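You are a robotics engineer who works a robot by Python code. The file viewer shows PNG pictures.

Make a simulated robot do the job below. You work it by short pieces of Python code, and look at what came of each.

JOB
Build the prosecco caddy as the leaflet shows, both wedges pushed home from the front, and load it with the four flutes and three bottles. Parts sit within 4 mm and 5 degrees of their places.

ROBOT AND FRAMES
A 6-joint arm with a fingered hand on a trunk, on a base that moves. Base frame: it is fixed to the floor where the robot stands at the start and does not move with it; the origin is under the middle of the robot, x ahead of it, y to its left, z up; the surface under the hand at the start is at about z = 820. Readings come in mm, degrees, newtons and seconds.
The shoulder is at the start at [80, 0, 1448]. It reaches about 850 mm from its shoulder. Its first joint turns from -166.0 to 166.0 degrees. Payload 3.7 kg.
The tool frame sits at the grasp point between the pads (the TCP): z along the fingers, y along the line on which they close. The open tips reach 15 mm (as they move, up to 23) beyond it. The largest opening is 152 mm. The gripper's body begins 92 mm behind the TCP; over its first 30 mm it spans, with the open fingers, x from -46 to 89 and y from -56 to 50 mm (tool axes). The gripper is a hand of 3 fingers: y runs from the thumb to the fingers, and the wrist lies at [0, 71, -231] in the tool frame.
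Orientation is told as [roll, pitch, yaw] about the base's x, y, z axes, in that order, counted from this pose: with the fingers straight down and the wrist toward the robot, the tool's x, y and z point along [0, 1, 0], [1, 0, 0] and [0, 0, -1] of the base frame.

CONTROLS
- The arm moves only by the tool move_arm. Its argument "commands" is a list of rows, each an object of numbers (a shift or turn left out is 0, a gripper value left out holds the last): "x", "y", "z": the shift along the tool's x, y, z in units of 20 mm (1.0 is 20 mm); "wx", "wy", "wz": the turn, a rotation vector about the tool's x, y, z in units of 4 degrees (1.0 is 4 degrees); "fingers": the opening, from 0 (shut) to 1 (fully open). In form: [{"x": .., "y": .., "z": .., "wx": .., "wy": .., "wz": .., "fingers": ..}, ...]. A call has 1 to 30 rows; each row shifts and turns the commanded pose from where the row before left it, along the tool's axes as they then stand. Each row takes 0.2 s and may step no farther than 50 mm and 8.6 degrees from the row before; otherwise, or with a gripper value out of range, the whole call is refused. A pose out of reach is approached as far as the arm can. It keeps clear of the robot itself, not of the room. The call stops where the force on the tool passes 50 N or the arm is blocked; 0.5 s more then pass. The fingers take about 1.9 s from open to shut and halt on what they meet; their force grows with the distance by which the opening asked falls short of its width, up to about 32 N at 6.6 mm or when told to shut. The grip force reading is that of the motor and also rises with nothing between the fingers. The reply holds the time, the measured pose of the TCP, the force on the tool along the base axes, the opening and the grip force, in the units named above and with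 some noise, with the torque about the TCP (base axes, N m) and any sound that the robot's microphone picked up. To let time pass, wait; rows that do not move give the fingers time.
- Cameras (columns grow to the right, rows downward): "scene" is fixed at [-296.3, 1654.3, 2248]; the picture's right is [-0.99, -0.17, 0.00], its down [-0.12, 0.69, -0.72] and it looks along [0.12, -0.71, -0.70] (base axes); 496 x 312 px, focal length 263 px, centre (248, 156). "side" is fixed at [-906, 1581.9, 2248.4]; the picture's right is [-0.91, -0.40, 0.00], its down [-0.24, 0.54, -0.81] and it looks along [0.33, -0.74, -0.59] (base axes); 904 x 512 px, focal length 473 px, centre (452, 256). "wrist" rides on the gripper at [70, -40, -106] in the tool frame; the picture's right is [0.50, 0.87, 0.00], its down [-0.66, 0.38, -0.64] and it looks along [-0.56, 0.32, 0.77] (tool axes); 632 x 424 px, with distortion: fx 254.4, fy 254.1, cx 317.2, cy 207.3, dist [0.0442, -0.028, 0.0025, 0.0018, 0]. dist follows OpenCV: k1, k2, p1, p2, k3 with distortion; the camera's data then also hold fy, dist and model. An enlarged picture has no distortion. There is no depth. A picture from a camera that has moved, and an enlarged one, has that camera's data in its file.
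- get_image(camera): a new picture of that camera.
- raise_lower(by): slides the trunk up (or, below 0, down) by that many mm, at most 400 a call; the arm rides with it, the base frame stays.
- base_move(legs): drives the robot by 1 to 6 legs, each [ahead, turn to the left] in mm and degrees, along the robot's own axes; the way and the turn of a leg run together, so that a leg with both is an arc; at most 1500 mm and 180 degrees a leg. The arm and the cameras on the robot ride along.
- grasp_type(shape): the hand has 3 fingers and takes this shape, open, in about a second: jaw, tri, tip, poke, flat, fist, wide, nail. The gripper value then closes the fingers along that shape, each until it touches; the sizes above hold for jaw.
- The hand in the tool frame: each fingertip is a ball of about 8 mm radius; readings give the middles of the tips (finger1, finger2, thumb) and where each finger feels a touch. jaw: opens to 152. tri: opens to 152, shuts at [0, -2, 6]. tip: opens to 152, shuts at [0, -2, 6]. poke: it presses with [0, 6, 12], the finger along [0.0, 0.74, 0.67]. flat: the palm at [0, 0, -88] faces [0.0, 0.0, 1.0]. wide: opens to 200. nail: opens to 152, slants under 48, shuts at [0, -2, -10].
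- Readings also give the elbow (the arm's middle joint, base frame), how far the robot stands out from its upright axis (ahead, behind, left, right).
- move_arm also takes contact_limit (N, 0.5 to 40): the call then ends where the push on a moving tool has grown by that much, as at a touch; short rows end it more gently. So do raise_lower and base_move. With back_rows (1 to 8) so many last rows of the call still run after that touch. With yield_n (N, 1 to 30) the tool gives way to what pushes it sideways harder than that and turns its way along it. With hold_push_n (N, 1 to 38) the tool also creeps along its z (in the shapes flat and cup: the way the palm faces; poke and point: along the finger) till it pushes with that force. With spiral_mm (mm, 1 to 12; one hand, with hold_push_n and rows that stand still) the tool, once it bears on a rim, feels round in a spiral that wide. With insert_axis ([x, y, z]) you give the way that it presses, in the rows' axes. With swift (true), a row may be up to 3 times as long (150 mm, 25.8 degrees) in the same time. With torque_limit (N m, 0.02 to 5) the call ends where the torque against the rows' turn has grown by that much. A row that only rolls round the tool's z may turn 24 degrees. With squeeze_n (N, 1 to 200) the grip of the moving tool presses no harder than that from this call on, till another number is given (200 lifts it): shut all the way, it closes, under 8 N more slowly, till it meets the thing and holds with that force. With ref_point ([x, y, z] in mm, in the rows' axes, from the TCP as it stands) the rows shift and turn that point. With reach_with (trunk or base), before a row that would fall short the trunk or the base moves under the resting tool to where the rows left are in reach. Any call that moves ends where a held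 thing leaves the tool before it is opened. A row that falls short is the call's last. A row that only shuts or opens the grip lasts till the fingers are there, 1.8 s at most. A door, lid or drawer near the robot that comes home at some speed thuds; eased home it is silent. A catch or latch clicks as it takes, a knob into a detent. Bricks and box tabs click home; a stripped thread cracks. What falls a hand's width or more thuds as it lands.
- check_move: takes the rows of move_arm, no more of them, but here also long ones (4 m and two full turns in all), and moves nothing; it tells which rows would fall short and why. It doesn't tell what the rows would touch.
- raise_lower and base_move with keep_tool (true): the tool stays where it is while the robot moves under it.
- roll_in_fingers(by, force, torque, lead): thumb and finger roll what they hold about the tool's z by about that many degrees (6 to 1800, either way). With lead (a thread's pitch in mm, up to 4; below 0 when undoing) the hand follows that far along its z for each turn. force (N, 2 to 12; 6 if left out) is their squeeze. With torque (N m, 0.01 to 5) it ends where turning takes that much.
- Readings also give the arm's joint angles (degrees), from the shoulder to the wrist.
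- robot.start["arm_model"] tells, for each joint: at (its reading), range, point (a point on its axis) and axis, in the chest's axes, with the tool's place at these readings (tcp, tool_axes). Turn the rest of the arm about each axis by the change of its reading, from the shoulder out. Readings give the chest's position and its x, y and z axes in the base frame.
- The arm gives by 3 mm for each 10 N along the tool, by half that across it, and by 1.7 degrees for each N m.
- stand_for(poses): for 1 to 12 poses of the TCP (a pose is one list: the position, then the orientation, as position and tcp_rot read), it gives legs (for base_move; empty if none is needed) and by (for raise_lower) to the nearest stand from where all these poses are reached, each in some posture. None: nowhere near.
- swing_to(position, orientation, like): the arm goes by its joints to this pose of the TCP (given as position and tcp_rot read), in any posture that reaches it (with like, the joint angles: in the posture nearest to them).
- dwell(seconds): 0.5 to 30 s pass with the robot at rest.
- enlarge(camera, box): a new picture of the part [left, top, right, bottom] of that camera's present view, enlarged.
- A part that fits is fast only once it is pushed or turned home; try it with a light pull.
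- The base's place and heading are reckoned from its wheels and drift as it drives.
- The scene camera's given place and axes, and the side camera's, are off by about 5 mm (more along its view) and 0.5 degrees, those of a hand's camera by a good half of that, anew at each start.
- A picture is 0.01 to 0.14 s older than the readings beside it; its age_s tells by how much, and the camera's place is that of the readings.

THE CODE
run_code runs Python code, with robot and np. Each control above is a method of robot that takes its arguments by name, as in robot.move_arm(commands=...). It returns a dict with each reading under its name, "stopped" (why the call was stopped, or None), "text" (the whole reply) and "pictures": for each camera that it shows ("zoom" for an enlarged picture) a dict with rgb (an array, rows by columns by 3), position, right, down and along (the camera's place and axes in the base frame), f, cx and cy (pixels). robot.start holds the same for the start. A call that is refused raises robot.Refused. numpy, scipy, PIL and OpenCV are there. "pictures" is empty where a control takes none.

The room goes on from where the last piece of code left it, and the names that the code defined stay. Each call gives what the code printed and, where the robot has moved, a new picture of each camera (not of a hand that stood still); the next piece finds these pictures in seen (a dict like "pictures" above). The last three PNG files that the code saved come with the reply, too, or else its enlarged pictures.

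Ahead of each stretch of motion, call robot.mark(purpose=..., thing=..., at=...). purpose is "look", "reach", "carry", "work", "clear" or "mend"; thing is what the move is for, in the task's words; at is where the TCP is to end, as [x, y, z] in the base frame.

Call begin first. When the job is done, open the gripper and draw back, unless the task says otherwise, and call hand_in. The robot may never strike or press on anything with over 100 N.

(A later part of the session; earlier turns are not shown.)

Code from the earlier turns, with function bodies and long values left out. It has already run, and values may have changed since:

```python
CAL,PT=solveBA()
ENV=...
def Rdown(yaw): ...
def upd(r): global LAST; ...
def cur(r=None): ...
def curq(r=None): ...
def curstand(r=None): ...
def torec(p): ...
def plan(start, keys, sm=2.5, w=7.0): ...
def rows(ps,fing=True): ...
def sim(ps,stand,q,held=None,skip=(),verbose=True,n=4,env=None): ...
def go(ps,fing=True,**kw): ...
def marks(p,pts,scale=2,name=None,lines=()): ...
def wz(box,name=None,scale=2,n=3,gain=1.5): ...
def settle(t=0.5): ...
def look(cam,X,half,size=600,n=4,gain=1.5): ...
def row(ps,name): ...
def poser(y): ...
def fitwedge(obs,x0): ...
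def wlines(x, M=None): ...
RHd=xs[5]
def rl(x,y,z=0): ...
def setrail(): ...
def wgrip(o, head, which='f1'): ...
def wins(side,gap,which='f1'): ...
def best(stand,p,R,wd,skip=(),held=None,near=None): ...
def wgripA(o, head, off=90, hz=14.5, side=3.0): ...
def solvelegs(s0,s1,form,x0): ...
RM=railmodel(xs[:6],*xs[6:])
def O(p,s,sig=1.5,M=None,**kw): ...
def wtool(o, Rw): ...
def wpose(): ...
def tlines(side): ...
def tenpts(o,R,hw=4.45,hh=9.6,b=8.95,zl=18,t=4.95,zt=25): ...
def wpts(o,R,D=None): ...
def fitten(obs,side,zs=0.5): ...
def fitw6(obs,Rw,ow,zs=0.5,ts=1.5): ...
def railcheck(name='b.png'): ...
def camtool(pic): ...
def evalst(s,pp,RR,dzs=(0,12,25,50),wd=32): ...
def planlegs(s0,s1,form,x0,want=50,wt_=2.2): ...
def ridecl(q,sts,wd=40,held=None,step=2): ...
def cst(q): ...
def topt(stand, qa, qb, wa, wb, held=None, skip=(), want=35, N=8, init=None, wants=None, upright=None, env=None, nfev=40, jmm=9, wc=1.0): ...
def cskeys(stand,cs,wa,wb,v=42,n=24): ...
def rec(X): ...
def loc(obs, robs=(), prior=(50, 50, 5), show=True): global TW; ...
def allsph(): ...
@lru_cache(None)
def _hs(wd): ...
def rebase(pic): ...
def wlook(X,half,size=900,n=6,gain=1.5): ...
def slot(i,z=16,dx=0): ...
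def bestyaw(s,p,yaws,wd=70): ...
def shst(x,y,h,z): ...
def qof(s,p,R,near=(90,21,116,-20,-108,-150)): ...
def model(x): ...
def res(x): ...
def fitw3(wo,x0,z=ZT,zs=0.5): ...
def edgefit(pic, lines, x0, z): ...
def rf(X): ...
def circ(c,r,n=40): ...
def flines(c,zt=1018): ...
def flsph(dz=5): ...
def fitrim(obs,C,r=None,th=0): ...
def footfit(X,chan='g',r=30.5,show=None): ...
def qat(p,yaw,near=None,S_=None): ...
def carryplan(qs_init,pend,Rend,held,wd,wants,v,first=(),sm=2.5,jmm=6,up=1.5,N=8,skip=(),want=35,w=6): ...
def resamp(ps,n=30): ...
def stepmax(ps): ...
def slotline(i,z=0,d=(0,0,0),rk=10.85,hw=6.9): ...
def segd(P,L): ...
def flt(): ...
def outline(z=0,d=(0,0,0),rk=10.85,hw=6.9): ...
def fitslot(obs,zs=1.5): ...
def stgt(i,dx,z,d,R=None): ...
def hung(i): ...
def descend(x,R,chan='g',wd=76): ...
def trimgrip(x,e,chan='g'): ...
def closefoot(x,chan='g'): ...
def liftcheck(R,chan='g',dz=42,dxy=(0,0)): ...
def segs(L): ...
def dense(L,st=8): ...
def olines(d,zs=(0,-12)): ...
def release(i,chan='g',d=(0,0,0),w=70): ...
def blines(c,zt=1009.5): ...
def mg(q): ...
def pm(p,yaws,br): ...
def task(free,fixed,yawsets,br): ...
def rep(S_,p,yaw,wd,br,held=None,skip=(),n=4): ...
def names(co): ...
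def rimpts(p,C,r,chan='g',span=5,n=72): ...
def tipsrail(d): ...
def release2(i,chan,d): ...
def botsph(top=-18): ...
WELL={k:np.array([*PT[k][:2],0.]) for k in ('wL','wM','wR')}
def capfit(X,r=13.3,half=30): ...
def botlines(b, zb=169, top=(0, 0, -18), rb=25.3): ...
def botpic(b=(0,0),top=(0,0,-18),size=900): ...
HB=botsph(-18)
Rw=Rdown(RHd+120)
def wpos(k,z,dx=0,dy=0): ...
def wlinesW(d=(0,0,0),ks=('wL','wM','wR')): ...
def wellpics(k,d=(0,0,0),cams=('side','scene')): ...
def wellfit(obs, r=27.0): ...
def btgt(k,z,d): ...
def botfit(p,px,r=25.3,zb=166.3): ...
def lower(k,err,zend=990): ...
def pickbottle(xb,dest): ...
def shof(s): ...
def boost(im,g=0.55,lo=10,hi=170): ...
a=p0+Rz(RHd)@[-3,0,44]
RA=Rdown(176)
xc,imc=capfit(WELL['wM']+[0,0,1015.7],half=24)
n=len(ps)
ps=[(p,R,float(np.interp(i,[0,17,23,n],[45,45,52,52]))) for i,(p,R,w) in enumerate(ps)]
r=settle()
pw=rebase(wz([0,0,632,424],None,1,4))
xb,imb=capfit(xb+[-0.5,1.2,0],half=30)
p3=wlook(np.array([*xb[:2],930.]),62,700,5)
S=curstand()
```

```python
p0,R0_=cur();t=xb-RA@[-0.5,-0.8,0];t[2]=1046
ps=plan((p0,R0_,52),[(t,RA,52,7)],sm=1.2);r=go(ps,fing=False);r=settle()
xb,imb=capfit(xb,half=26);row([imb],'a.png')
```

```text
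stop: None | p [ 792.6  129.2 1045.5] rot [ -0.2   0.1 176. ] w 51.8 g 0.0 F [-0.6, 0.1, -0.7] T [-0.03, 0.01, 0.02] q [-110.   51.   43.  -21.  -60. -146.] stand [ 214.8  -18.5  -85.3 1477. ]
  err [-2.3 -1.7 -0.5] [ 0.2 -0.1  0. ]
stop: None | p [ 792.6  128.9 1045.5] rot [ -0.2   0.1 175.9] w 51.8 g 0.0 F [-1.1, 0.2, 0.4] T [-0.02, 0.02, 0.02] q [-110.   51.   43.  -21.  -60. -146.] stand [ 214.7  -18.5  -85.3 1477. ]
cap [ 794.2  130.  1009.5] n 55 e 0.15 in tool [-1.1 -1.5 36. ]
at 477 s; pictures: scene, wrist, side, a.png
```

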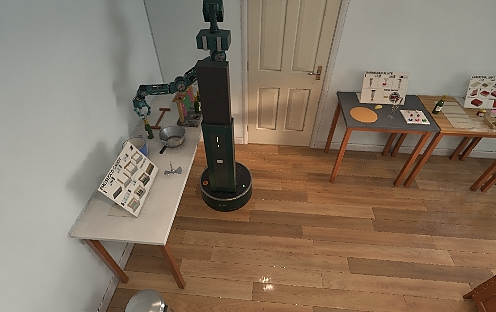

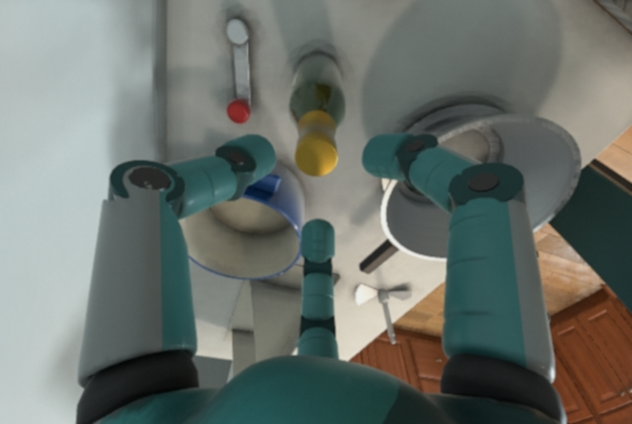

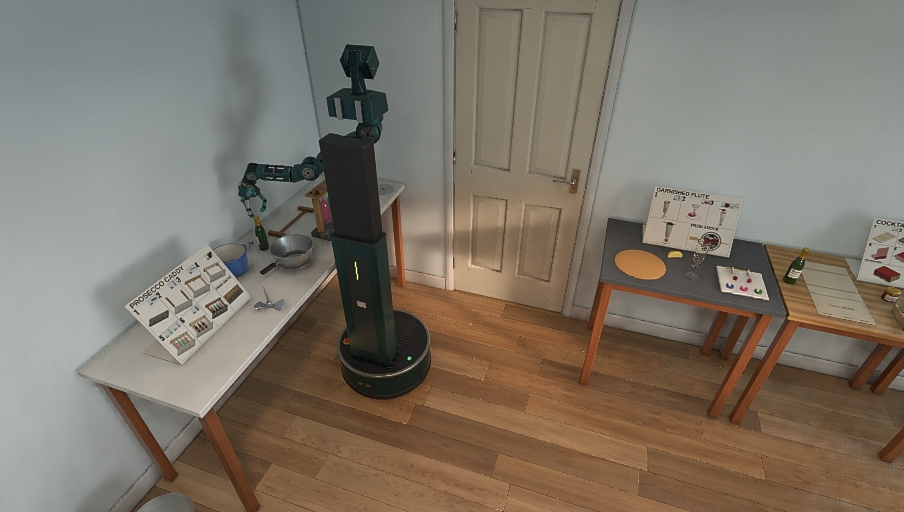

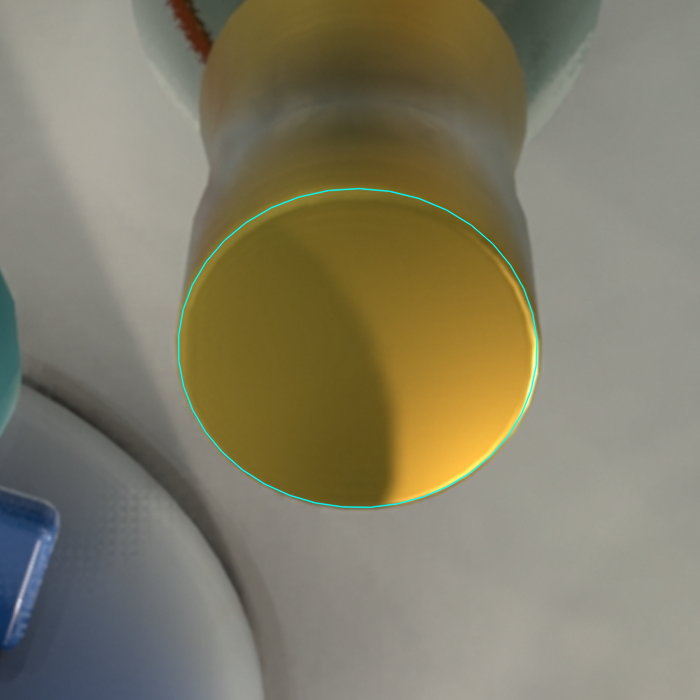

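```python
e,res=pickbottle(xb,'wL');print(e,res if e is not None else None)
if e is not None:
    TOP=res;pc,Rc=cur();BOT=np.array([0.,-1.0]);pb=wlook(pc+Rc@[0,0,150.],50,1000,6)
    row([marks({**pb,'rgb':boost(pb['rgb'],0.7,10,220)},{},1,None,botlines(BOT,169,TOP)[1:])],'a.png')
else: row([res],'a.png')
```

```text
stop: None | p [792.9 129.6 993.8] rot [ -0.1  -0.4 176.1] w 51.8 g 0.0 F [-0.2, 0.0, -0.5] T [0.0, 0.03, 0.01] q [-110.   52.   42.  -21.  -59. -146.] stand [ 213.   -16.7  -85.3 1425.5]
stop: None | p [792.9 130.4 992.9] rot [ -0.1  -0.4 176. ] w 51.8 g 0.1 F [0.1, -0.2, -0.6] T [-0.01, -0.03, 0.0] q [-110.   52.   42.  -21.  -59. -146.] stand [ 213.2  -16.7  -85.3 1425.5]
cap [ 794.2  132.  1009.5] n 48 e 0.18 in tool [ -1.7  -1.1 -16.6]
stop: None | p [793.  130.2 992.8] rot [ -0.1  -0.3 176.1] w 32.2 g 19.9 F [0.0, -0.8, 0.0] T [0.01, -0.03, 0.02] q [-110.   52.   42.  -21.  -59. -146.] stand [ 213.2  -16.8  -85.3 1425.5]
[[10.7, 6.8, 3.5], [-10.7, 5.5, 2.9], [-0.3, -15.3, 4.4]] [[16.8, 8.8, 3.2], [-15.8, 9.3, 2.9], [-0.4, -19.9, 3.8]] [0.47, -0.49, 0.19]
stop: None | p [ 793.4  128.7 1041.4] rot [ -0.1  -0.4 175.9] w 32.3 g 20.6 F [0.4, -0.7, -4.0] T [0.0, 0.01, 0.02] q [-110.   52.   42.  -21.  -60. -146.] stand [ 213.8  -16.7  -85.3 1473.5]
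stop: None | p [ 793.   128.4 1042. ] rot [ -0.3  -0.3 176. ] w 32.3 g 19.9 F [0.8, 0.8, -3.6] T [-0.02, 0.03, 0.02] q [-110.   52.   42.  -21.  -60. -147.] stand [ 213.3  -16.8  -85.3 1473.4]
[[10.5, 7.7, 4.0], [-11.6, 6.4, 2.9], [-0.6, -14.4, 5.2]] [-0.07, -0.03, -3.8]
cap [ 795.   128.4 1060. ] n 59 e 0.23 in tool [ -0.3  -1.9 -18. ]
[ -1.68  -1.11 -16.61] [ -0.27  -1.87 -18.01]
at 483 s; pictures: scene, wrist, side, a.png
```

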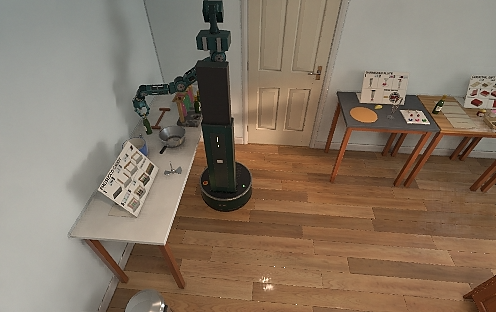

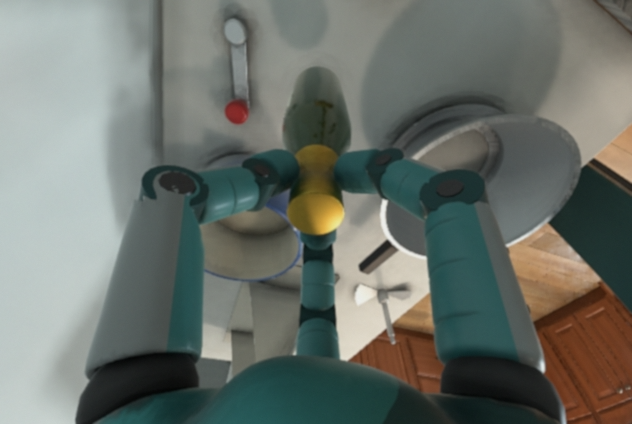

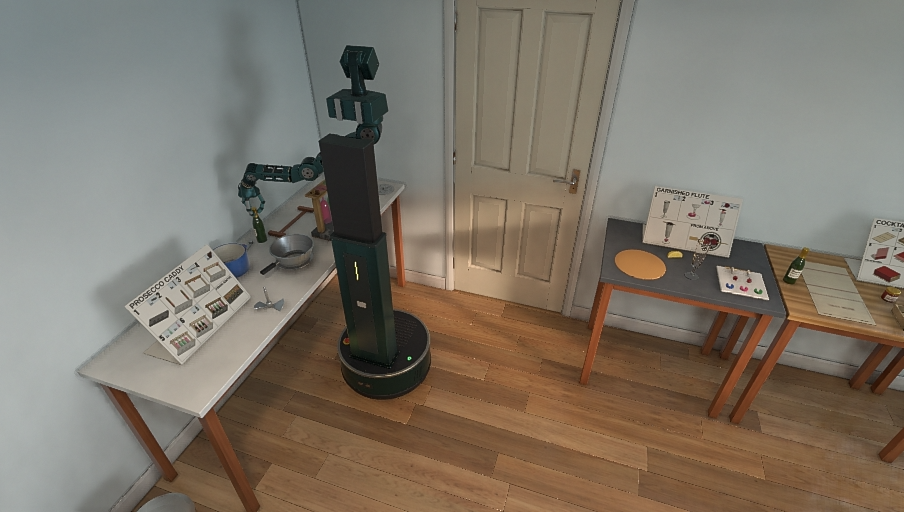

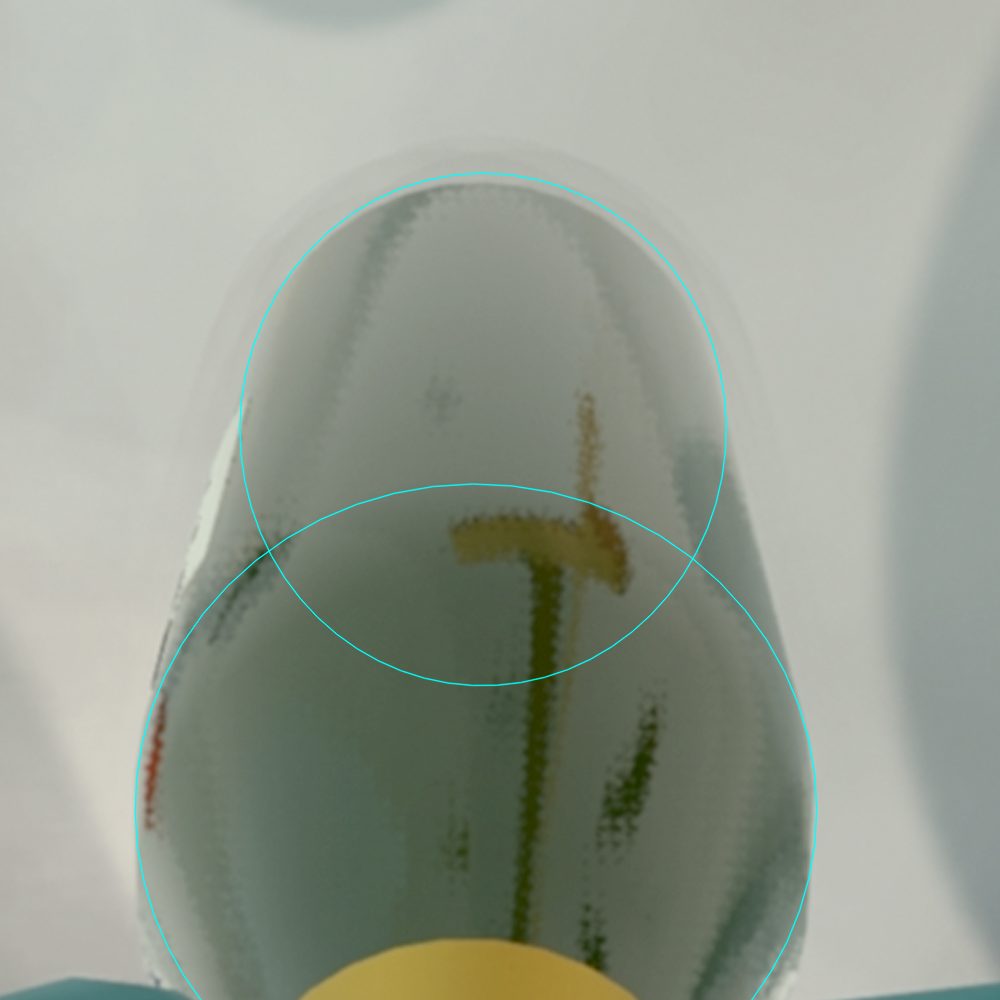

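```python
BOT=botfit(pb,[(285,282),(325,238),(375,206),(425,188),(480,183),(540,192),(595,216),(645,256),(685,305)])
ENV.pop('botA',None)
S=curstand();q0=curq();p0,R0_=cur()
pe=wpos('wL',1038,-14,2)
qi=[best(S,np.array(p,float),Rdown(y),24,(),HB,q0)[0] for p,y in (([720,75,1095],168),([620,35,1105],160),([520,10,1100],150),([478,-50,1070],138),([475,-120,1045],128),(pe,RHd+120))]
print(np.round(qi))
wants={('table','held'):35,('plate','held'):15,('mill','held'):36,('inM','held'):28,('inM','fing'):25,('rail','fing'):24,('rail','hand'):25,('hung1','fing'):25,('hung2','fing'):25}
ps,sr=carryplan(qi,pe,Rw,HB,24,wants,[28,38,36,28,16],want=38,jmm=9,N=10)
print(np.round([[*p[0],*q] for p,q in zip(ps,sr['qs'])]));print(stepmax(ps))
print('tilt',np.round(max(np.degrees(np.arccos(-p[1][2,2])) for p in ps),1))
pw=rebase(wz([0,0,632,424],None,1,4))
ps_=look('scene',np.array([620,50,900.]),220,842);
L_=[circ([586,147,908],110),[p[0]+p[1]@[0,0,169] for p in ps]]
row([marks(pw,{},2,None,L_),marks(ps_,{},1,None,L_)],'a.png')
```

```text
bottom in tool [ -1.07  -1.19 166.3 ] [-0.1  0.   0.   0.1 -0.  -0.  -0.  -0.1  0.1]
[[-109.   36.   86.  -22.  -88. -151.]
 [-110.   22.  114.  -28. -104. -150.]
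 [-116.   10.  133.  -38. -115. -145.]
 [-110.   -2.  140.  -40. -113. -138.]
 [ -94.   -7.  138.  -36. -105. -137.]
 [ -80.   -5.  134.  -31. -100. -142.]]
  topt cost 278
  rows 23 max step 12 jm 8 min|q5| 59 q0 [-110.   52.   42.  -20.  -59. -147.] q1 [ -80.   -5.  134.  -31. -100. -142.]
   [('plate/held', 15, 18), ('rail/fing', 21, 13), ('mill/held', 34, 5), ('hung2/fing', 35, 23), ('inM/held', 35, 23), ('wedgeL/fing', 36, 13), ('rail/held', 38, 10), ('tenL/fing', 39, 12), ('hung1/fing', 41, 23), ('inM/fing', 43, 23)]
[[ 793.  128. 1042. -110.   52.   42.  -20.  -59. -147.]
 [ 791.  125. 1045. -110.   51.   45.  -20.  -61. -147.]
 [ 781.  116. 1055. -109.   47.   54.  -20.  -67. -148.]
 [ 765.  100. 1070. -109.   43.   66.  -20.  -74. -150.]
 [ 744.   83. 1085. -108.   39.   77.  -20.  -81. -152.]
 [ 720.   65. 1098. -107.   35.   88.  -20.  -88. -154.]
 [ 692.   47. 1108. -107.   31.   98.  -20.  -94. -156.]
 [ 663.   31. 1113. -106.   27.  107.  -21.  -98. -157.]
 [ 630.   15. 1114. -106.   23.  116.  -21. -103. -158.]
 [ 598.    3. 1111. -106.   18.  123.  -23. -105. -158.]
 [ 564.   -7. 1102. -107.   12.  130.  -25. -107. -157.]
 [ 533.  -13. 1091. -109.    7.  134.  -27. -107. -154.]
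 [ 503.  -17. 1076. -112.    1.  137.  -31. -107. -149.]
 [ 481.  -22. 1063. -114.   -3.  139.  -34. -107. -144.]
 [ 467.  -33. 1051. -114.   -6.  139.  -36. -107. -138.]
 [ 461.  -47. 1044. -112.   -8.  139.  -37. -107. -135.]
 [ 461.  -67. 1039. -108.   -9.  138.  -38. -107. -133.]
 [ 464.  -89. 1037. -102.   -9.  138.  -37. -106. -133.]
 [ 469. -113. 1037.  -96.   -9.  138.  -36. -104. -134.]
 [ 474. -133. 1037.  -91.   -8.  137.  -35. -103. -136.]
 [ 480. -151. 1037.  -86.   -7.  136.  -33. -102. -139.]
 [ 484. -165. 1038.  -83.   -6.  135.  -32. -101. -141.]
 [ 487. -174. 1038.  -81.   -5.  134.  -31. -100. -142.]
 [ 488. -177. 1038.  -80.   -5.  134.  -31. -100. -142.]]
(np.float64(36.54826935453892), np.float64(5.674369055209286))
tilt 0.7
at 483 s; pictures: none, as the robot has not moved
```

```python
ps2=[(p+np.array([-5,7,0])*np.exp(-((i-13)/3.0)**2)+np.array([0,0,3])*np.exp(-((i-18)/3.0)**2),R,w) for i,(p,R,w) in enumerate(ps)]
sr=sim(ps2,S,q0,held=HB,n=10);print(np.round(sr['qs'].max(0)),np.round(sr['qs'].min(0)))
pw=rebase(wz([0,0,632,424],None,1,4))
pS=look('scene',np.array([620,50,900.]),220,842)
L_=[circ([586,147,908],110),[p[0]+p[1]@[0,0,169] for p in ps2]]
i1=marks(pw,{},2,None,L_);i2=marks(pS,{},1,None,L_);print(i1.shape,i2.shape)
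row([i1,i2],'c.png')
print(robot.check_move(commands=rows(ps2,False))['text'][:300])
```

```text
rows 23 max step 12 jm 7 min|q5| 59 q0 [-110.   52.   42.  -20.  -59. -147.] q1 [ -80.   -5.  134.  -31. -100. -142.]
   [('plate/held', 16, 23), ('rail/fing', 24, 23), ('mill/held', 34, 5), ('hung2/fing', 35, 23), ('inM/held', 35, 23), ('rail/held', 41, 10), ('hung1/fing', 41, 23), ('column/arm', 42, 14), ('inM/fing', 43, 23), ('wedgeL/fing', 43, 22)]
[ -80.   52.  139.  -20.  -59. -133.] [-116.   -9.   42.  -38. -108. -158.]
(842, 1264, 3) (842, 842, 3)
every row is in reach
fingertips at the last pose, as now bent (base frame): [[492.0, -179.0, 1036.0], [520.0, -163.0, 1036.0], [520.0, -196.0, 1035.0]]
at 483 s; pictures: scene, wrist, side
```

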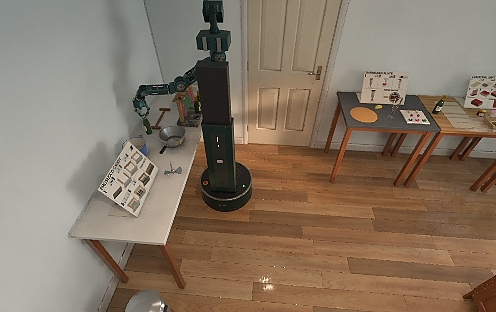

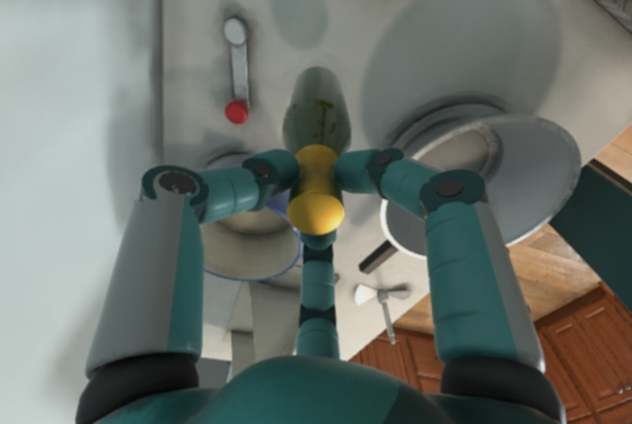

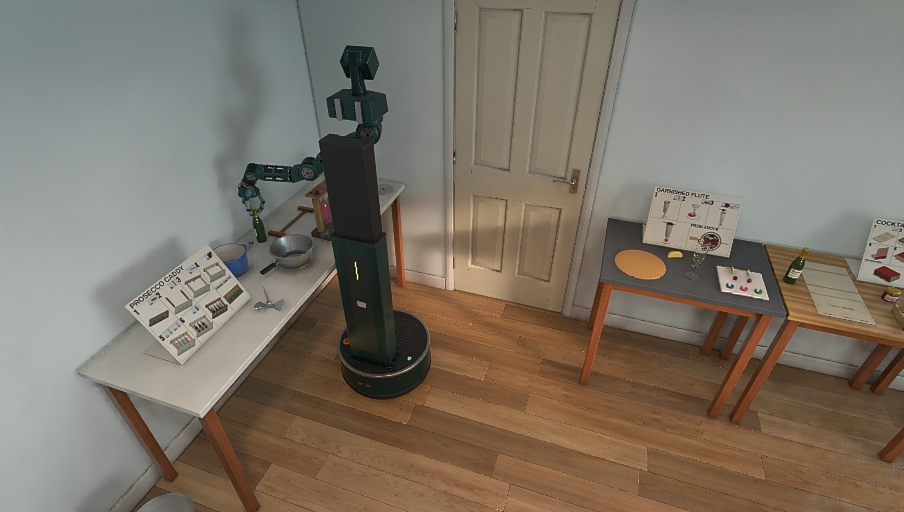

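```python
import os
print(os.getcwd()); print([(f,os.path.getsize(f)) for f in ('a.png','b.png','c.png') if os.path.exists(f)]); print(len(os.listdir('.')))
import shutil;print(shutil.disk_usage('.'))
```

```text
/workdir/runs/start0
[('a.png', 1425037), ('b.png', 1424664), ('c.png', 1420031)]
17
usage(total=270553174016, used=3059449856, free=84051828736)
at 483 s; pictures: none, as the robot has not moved
```

View /workdir/runs/start0/c.png

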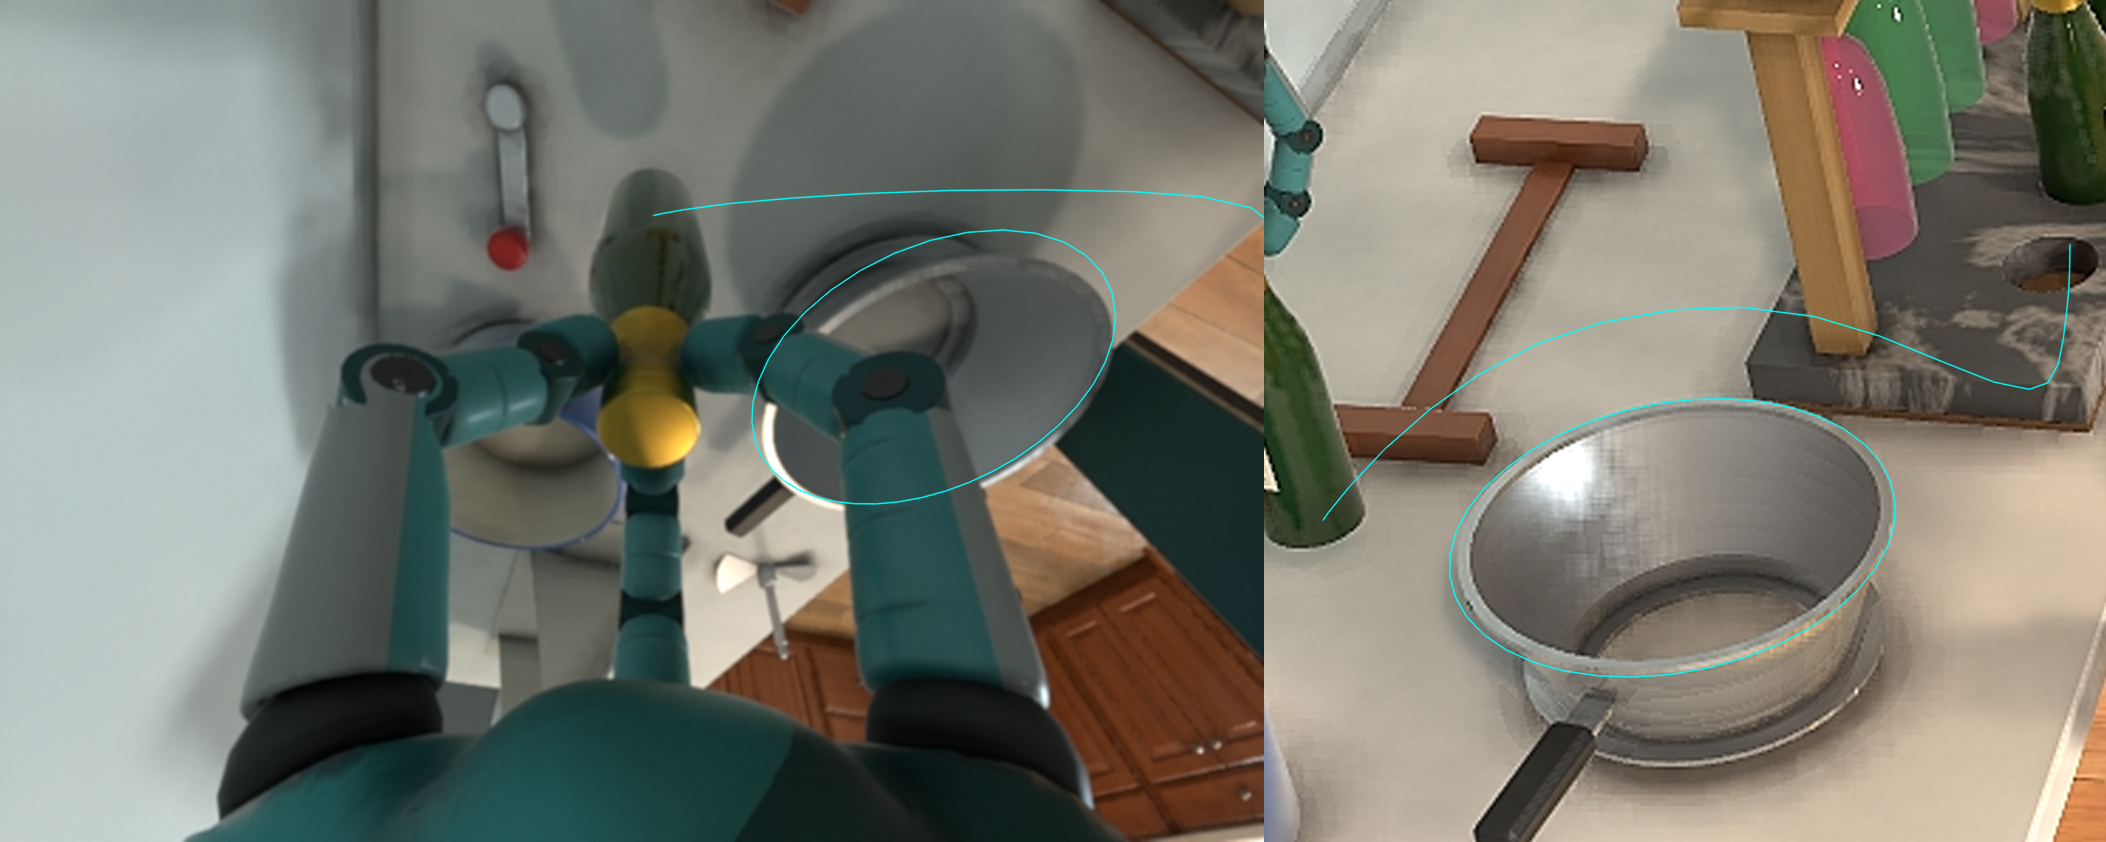

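```python
robot.mark(purpose='carry',thing='bottle',at=torec(WELL['wL']+[0,0,998]))
r=go(ps2,fing=False);r=settle();print(r.get('touch'),r['mean force'])
pw,pf=wellpics('wL',cams=('scene','side'))
row([boost(pw['rgb'])],'b.png')
```

```text
stop: None | p [ 488.2 -176.2 1038.7] rot [  0.2   0.3 123.2] w 31.2 g 20.3 F [-0.2, -0.1, -4.7] T [0.03, 0.01, 0.01] q [ -81.   -5.  135.  -32. -101. -142.] stand [ 212.8  -16.5  -85.3 1472.5]
  err [0.3 0.5 0.6] [-0.4  0.  -0.1]
stop: None | p [ 488.2 -176.1 1038.7] rot [  0.3   0.3 123.3] w 31.1 g 20.1 F [-0.9, 0.1, -3.1] T [0.02, -0.01, 0.0] q [ -81.   -5.  135.  -32. -101. -142.] stand [ 212.8  -16.5  -85.3 1472.5]
[[10.5, 6.0, 4.1], [-11.2, 6.2, 4.3], [0.2, -15.7, 4.8]] [-0.24, -0.23, -3.53]
at 489 s; pictures: scene, wrist, side, a.png, b.png
```

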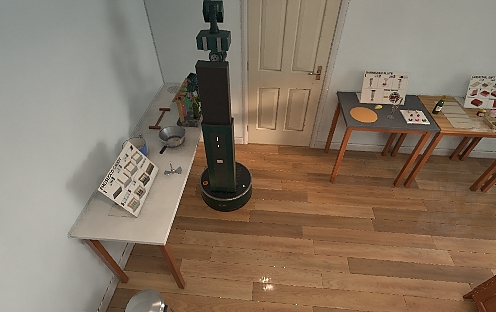

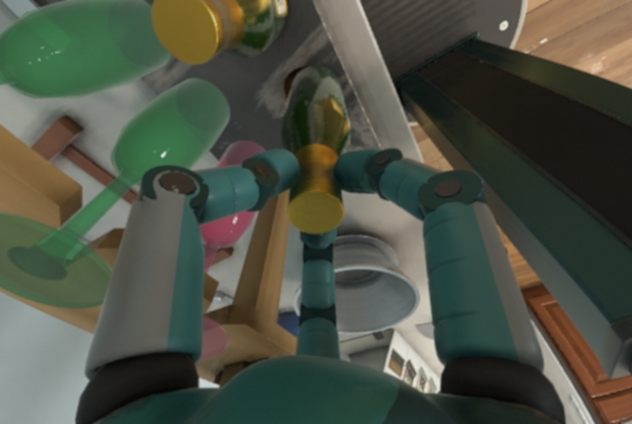

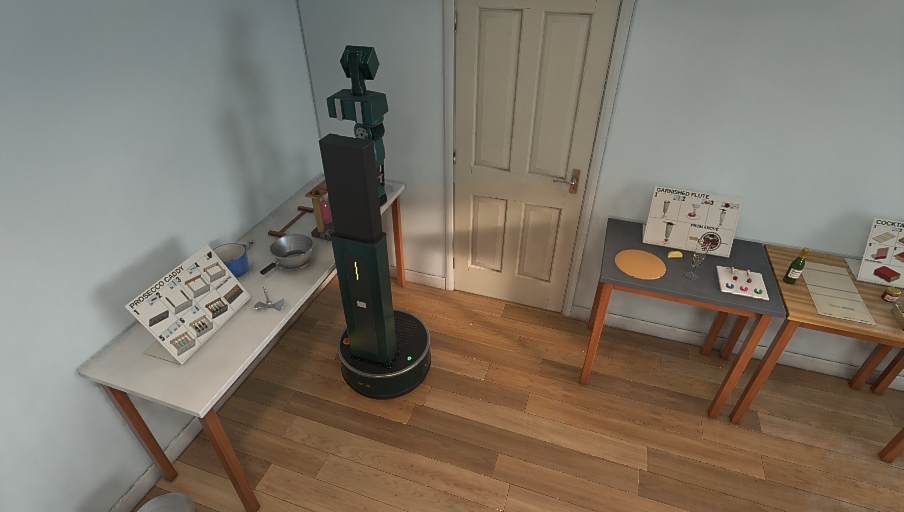

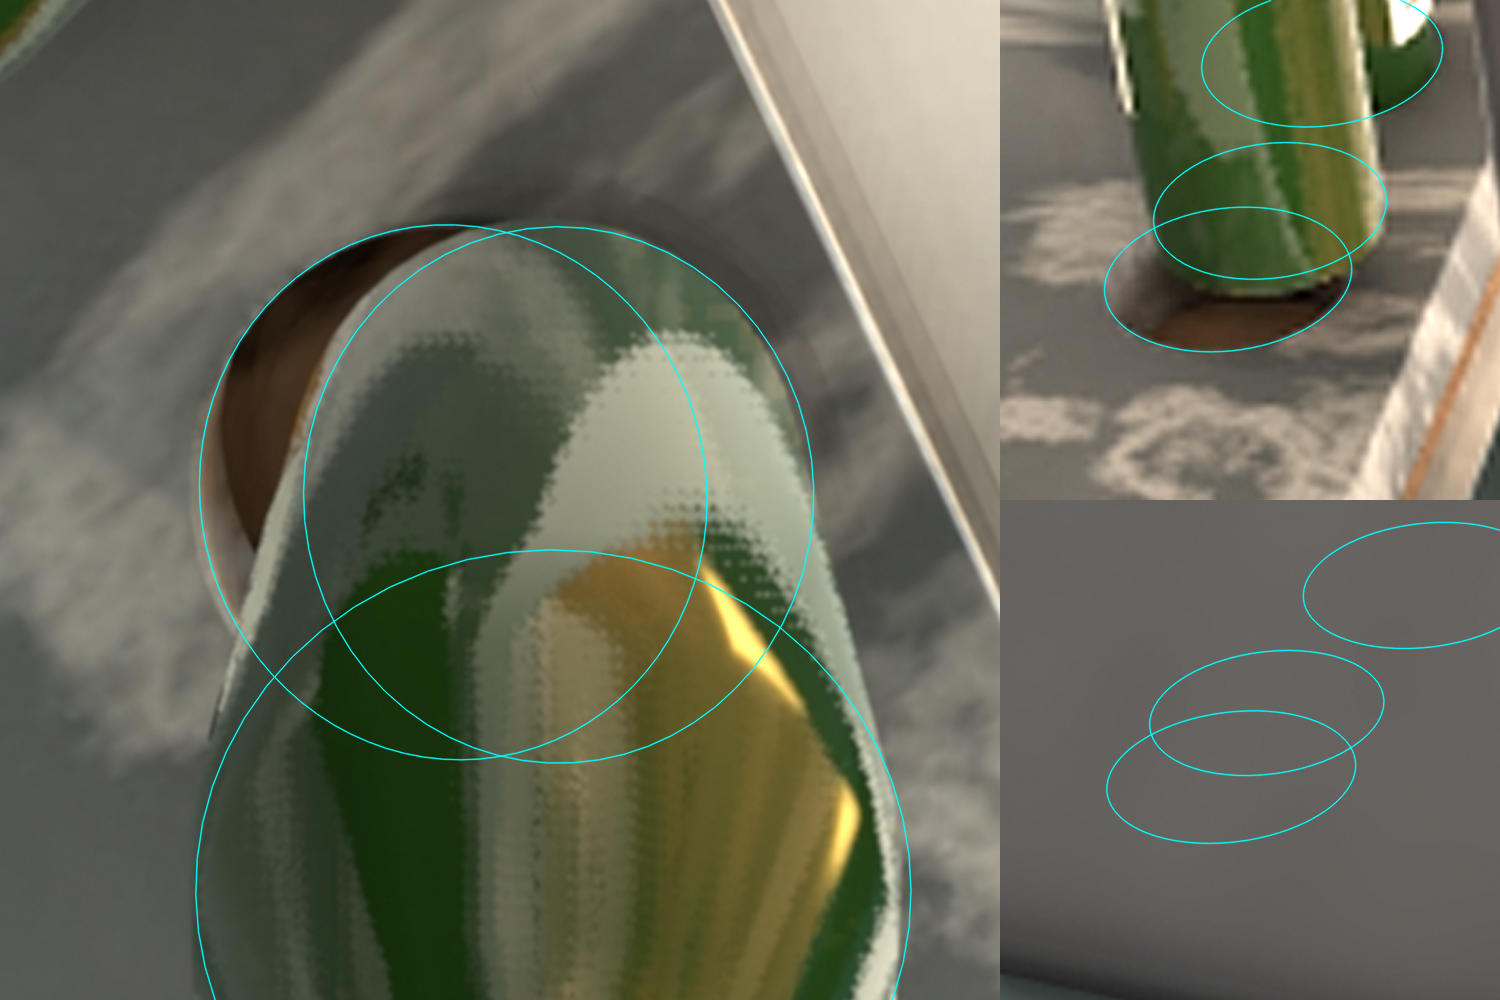

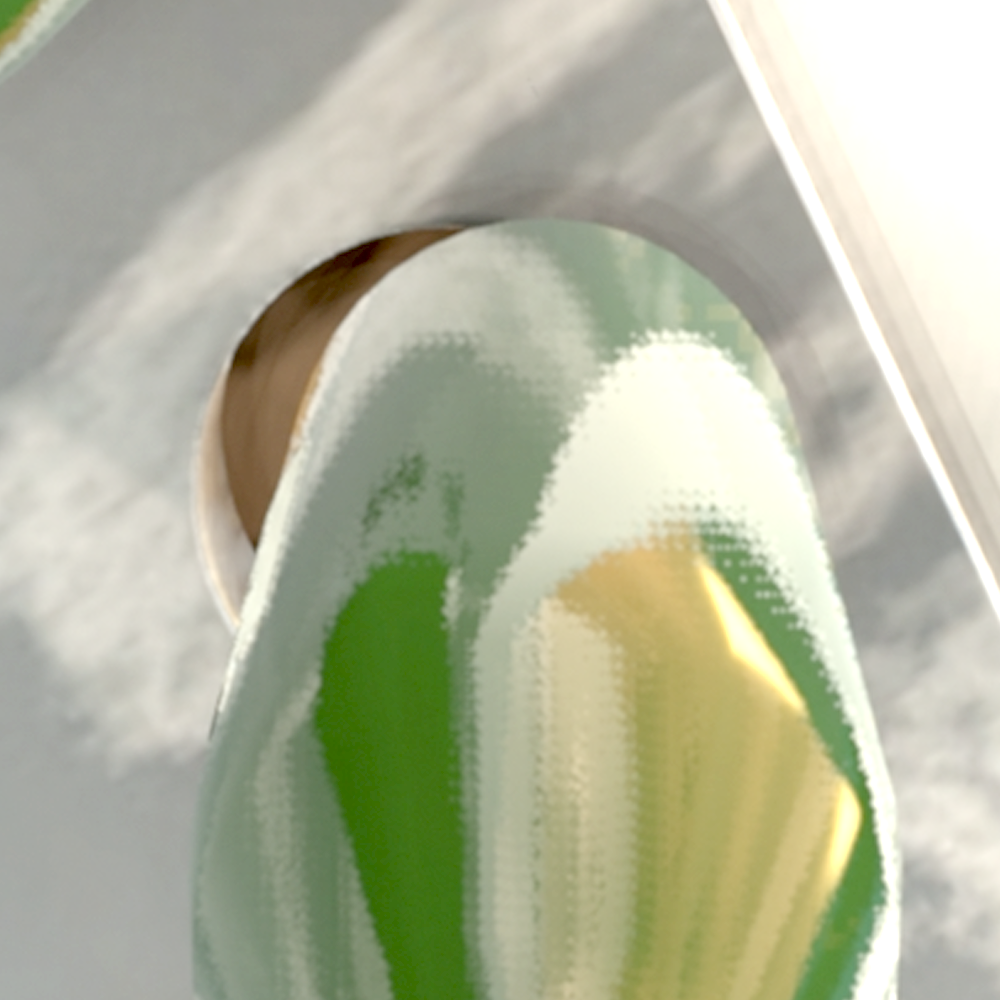

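```python
dw=wellfit([(pw,'wL',[(440,224),(385,234),(330,257),(280,293),(238,343),(208,405),(196,470),(200,535),(215,590),(234,630)])])
BOT=botfit(pw,[(335,332),(372,285),(420,249),(475,226),(540,219),(610,228),(670,252),(720,290),(762,345)])
p0,R0_=cur();t=btgt('wL',1029.5,dw);print(np.round(t-p0,1))
ps=plan((p0,R0_,24),[(t,Rw,24,6)],sm=1.2);sr=sim(ps,curstand(),curq(),held=HB,n=5)
if np.linalg.norm(dw)<4 and sr['cl']>6:
    r=go(ps,fing=False,contact_limit=4.0);r=settle();print(r['mean force'])
    pw,pf=wellpics('wL',dw,cams=('scene','scene'))
    row([boost(pw['rgb'])],'b.png')
    p0,R0_=cur();print('err',np.round(p0+R0_@[*BOT,169]-WELL['wL']-dw,2))
```

```text
well offset [0.45 0.04] [ 0.3  0.  -0.1 -0.1 -0.1  0.   0.1  0.   0.   0.1]
bottom in tool [ -1.1   -2.79 166.31] [-0.1  0.1  0.1  0.1 -0.2 -0.1  0.   0.1  0.1]
[11.8 -0.1 -9.2]
  rows 4 max step 1 jm 13 min|q5| 98 q0 [ -81.   -5.  134.  -31. -100. -142.] q1 [ -80.   -4.  131.  -31.  -98. -141.]
   [('plate/held', 8, 4), ('rail/fing', 12, 4), ('hung2/fing', 24, 4), ('hung1/fing', 31, 4), ('wedgeL/fing', 33, 4)]
stop: None | p [ 499.6 -177.4 1030.2] rot [ -0.2   0.1 123.4] w 31.2 g 19.7 F [-0.5, 1.3, -3.7] T [0.02, 0.02, 0.03] q [ -80.   -4.  131.  -30.  -98. -141.] stand [ 212.6  -16.5  -85.3 1472.5]
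  err [-0.4 -1.3  0.7] [ 0.  -0.2  0.1]
stop: None | p [ 499.6 -177.4 1030.2] rot [ -0.2   0.1 123.4] w 31.1 g 20.1 F [-0.1, 0.0, -4.1] T [0.01, 0.03, 0.0] q [ -80.   -4.  131.  -30.  -98. -141.] stand [ 212.8  -16.5  -85.3 1472.5]
[-0.01, -0.04, -3.89]
err [  0.29  -1.17 861.21]
at 490 s; pictures: scene, wrist, side, a.png, b.png
```

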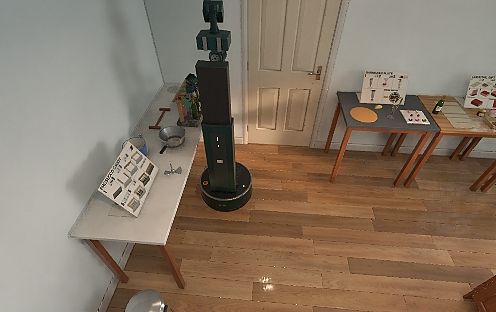

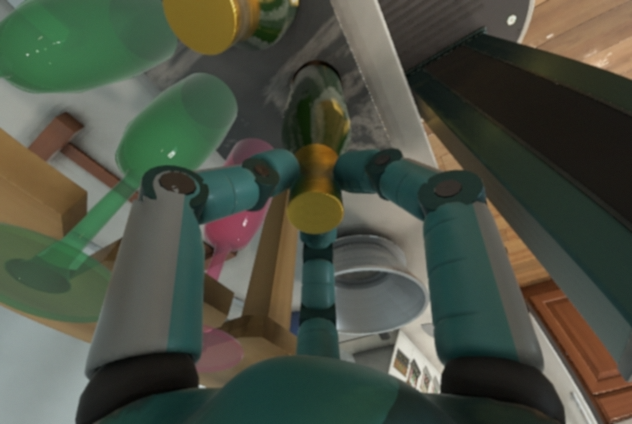

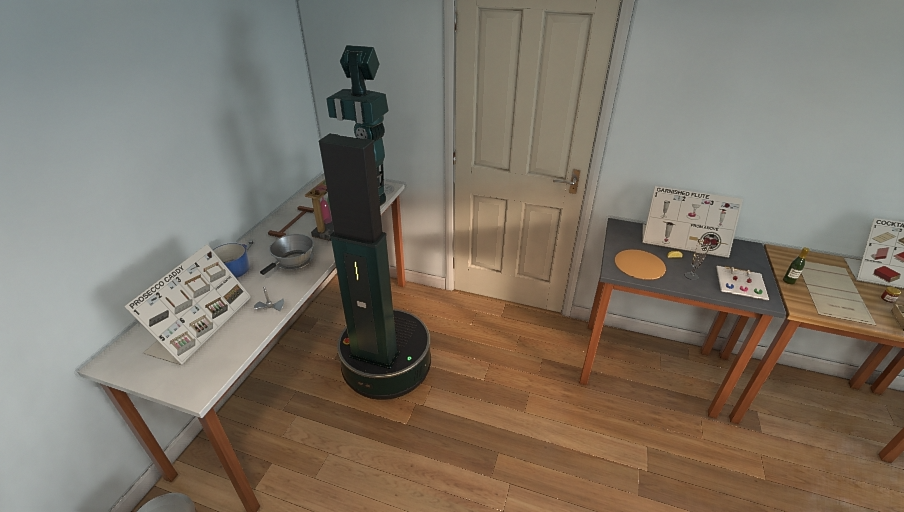

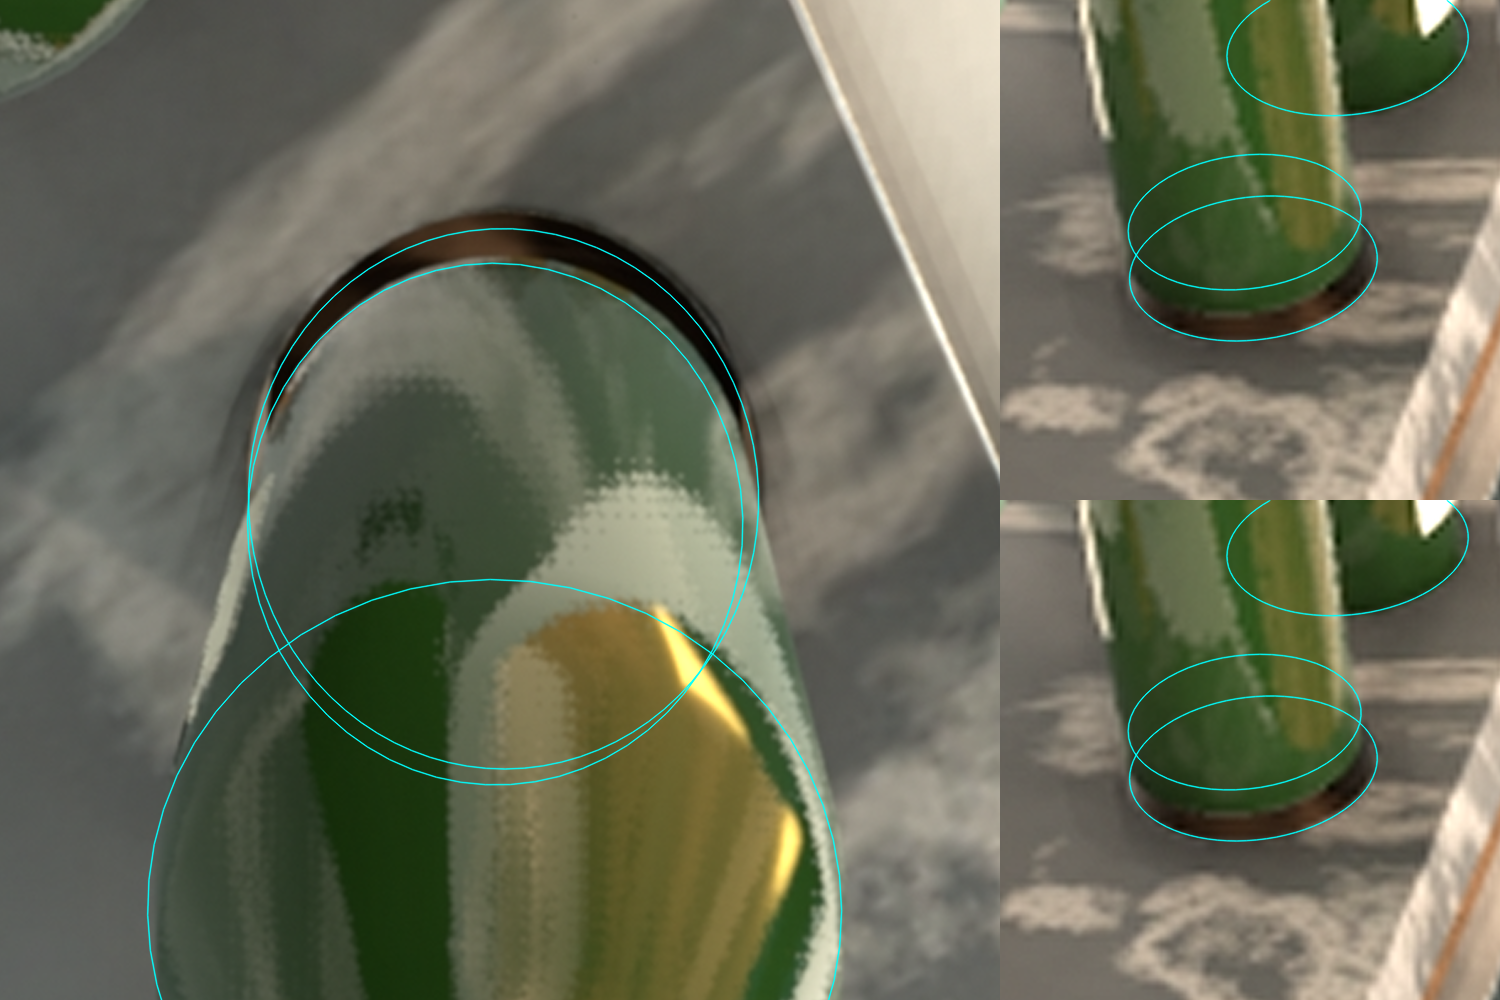

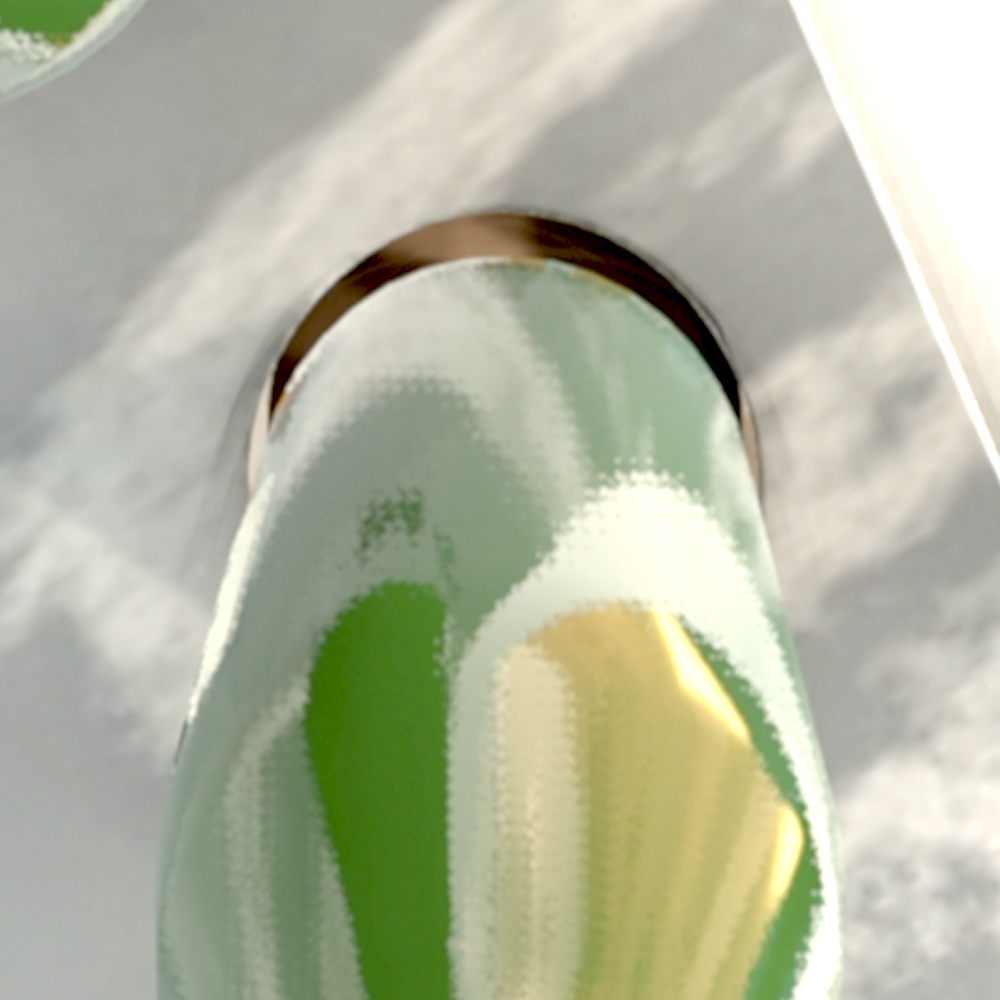

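```python
dw=wellfit([(pw,'wL',[(248,470),(256,410),(282,348),(320,295),(375,250),(435,221),(500,209),(570,218),(640,248),(700,300),(740,365),(760,440)])])
BOT=botfit(pw,[(295,372),(330,325),(385,283),(440,262),(495,256),(560,263),(625,289),(680,332),(718,380)])
p0,R0_=cur();err=p0+R0_@[*BOT,169]-WELL['wL']-dw;print(np.round(err,2))
if np.hypot(*err[:2])<2.5:
    rr=lower('wL',err);print(rr['stopped'])
```

```text
well offset [-0.62 -1.36] [ 0.3  0.3  0.1 -0.1 -0.2 -0.1 -0.  -0.   0.1  0.2  0.2  0. ]
bottom in tool [ -0.01  -2.48 166.3 ] [ 0.   0.1  0.1  0.  -0.2 -0.2 -0.1  0.   0.3]
[  0.27  -0.11 861.21]
stop: stopped in row 4: the force on the tool changed by as much as was asked; the commanded pose now lies on the row's line, as far along as the tool got | p [ 501.  -175.7 1024.1] rot [ -0.2   0.  123.2] w 31.1 g 19.9 F [-0.2, -0.6, -4.0] T [0.01, -0.01, -0.01] q [ -80.   -4.  130.  -31.  -98. -140.] stand [ 214.8  -17.8  -85.3 1472.4]
  err [ 1.6  1.6 34.1] [ 0.1  0.1 -0.2]
stop: None | p [ 500.8 -175.6 1024.4] rot [ -0.2  -0.1 123.2] w 31.1 g 19.5 F [0.8, 1.3, -5.0] T [0.0, 0.01, -0.02] q [ -80.   -4.  130.  -31.  -97. -140.] stand [ 214.3  -17.7  -85.3 1472.4]
[0.18, -0.07, -4.38] [[10.4, 6.2, 4.4], [-10.8, 5.8, 3.3], [-0.8, -14.6, 5.0]]
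stopped in row 4: the force on the tool changed by as much as was asked; the commanded pose now lies on the row's line, as far along as the tool got
at 492 s; pictures: scene, wrist, side
```

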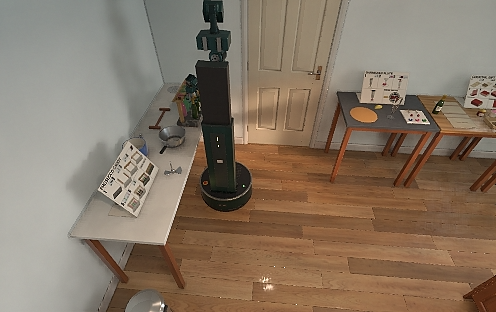

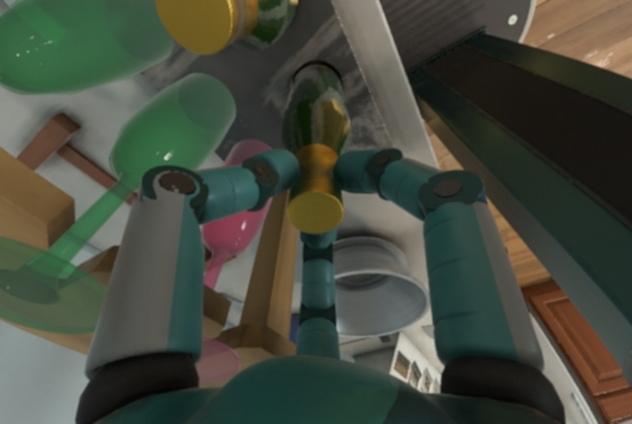

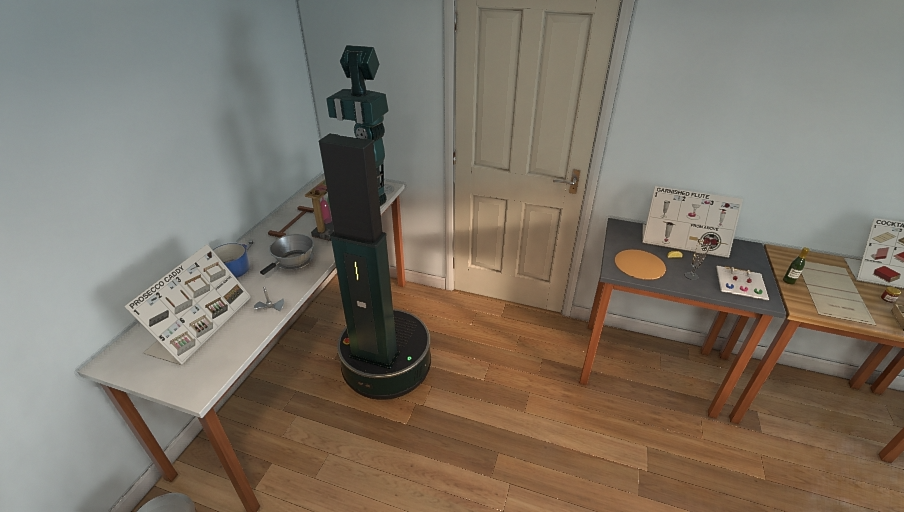

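```python
pw,pf=wellpics('wL',dw,cams=('scene','scene'));row([boost(pw['rgb'])],'b.png')
p0,R0_=cur();print('err',np.round(p0+R0_@[*BOT,169]-WELL['wL']-dw,2))
```

```text
err [  1.1    2.17 855.4 ]
at 492 s; pictures: a.png, b.png
```

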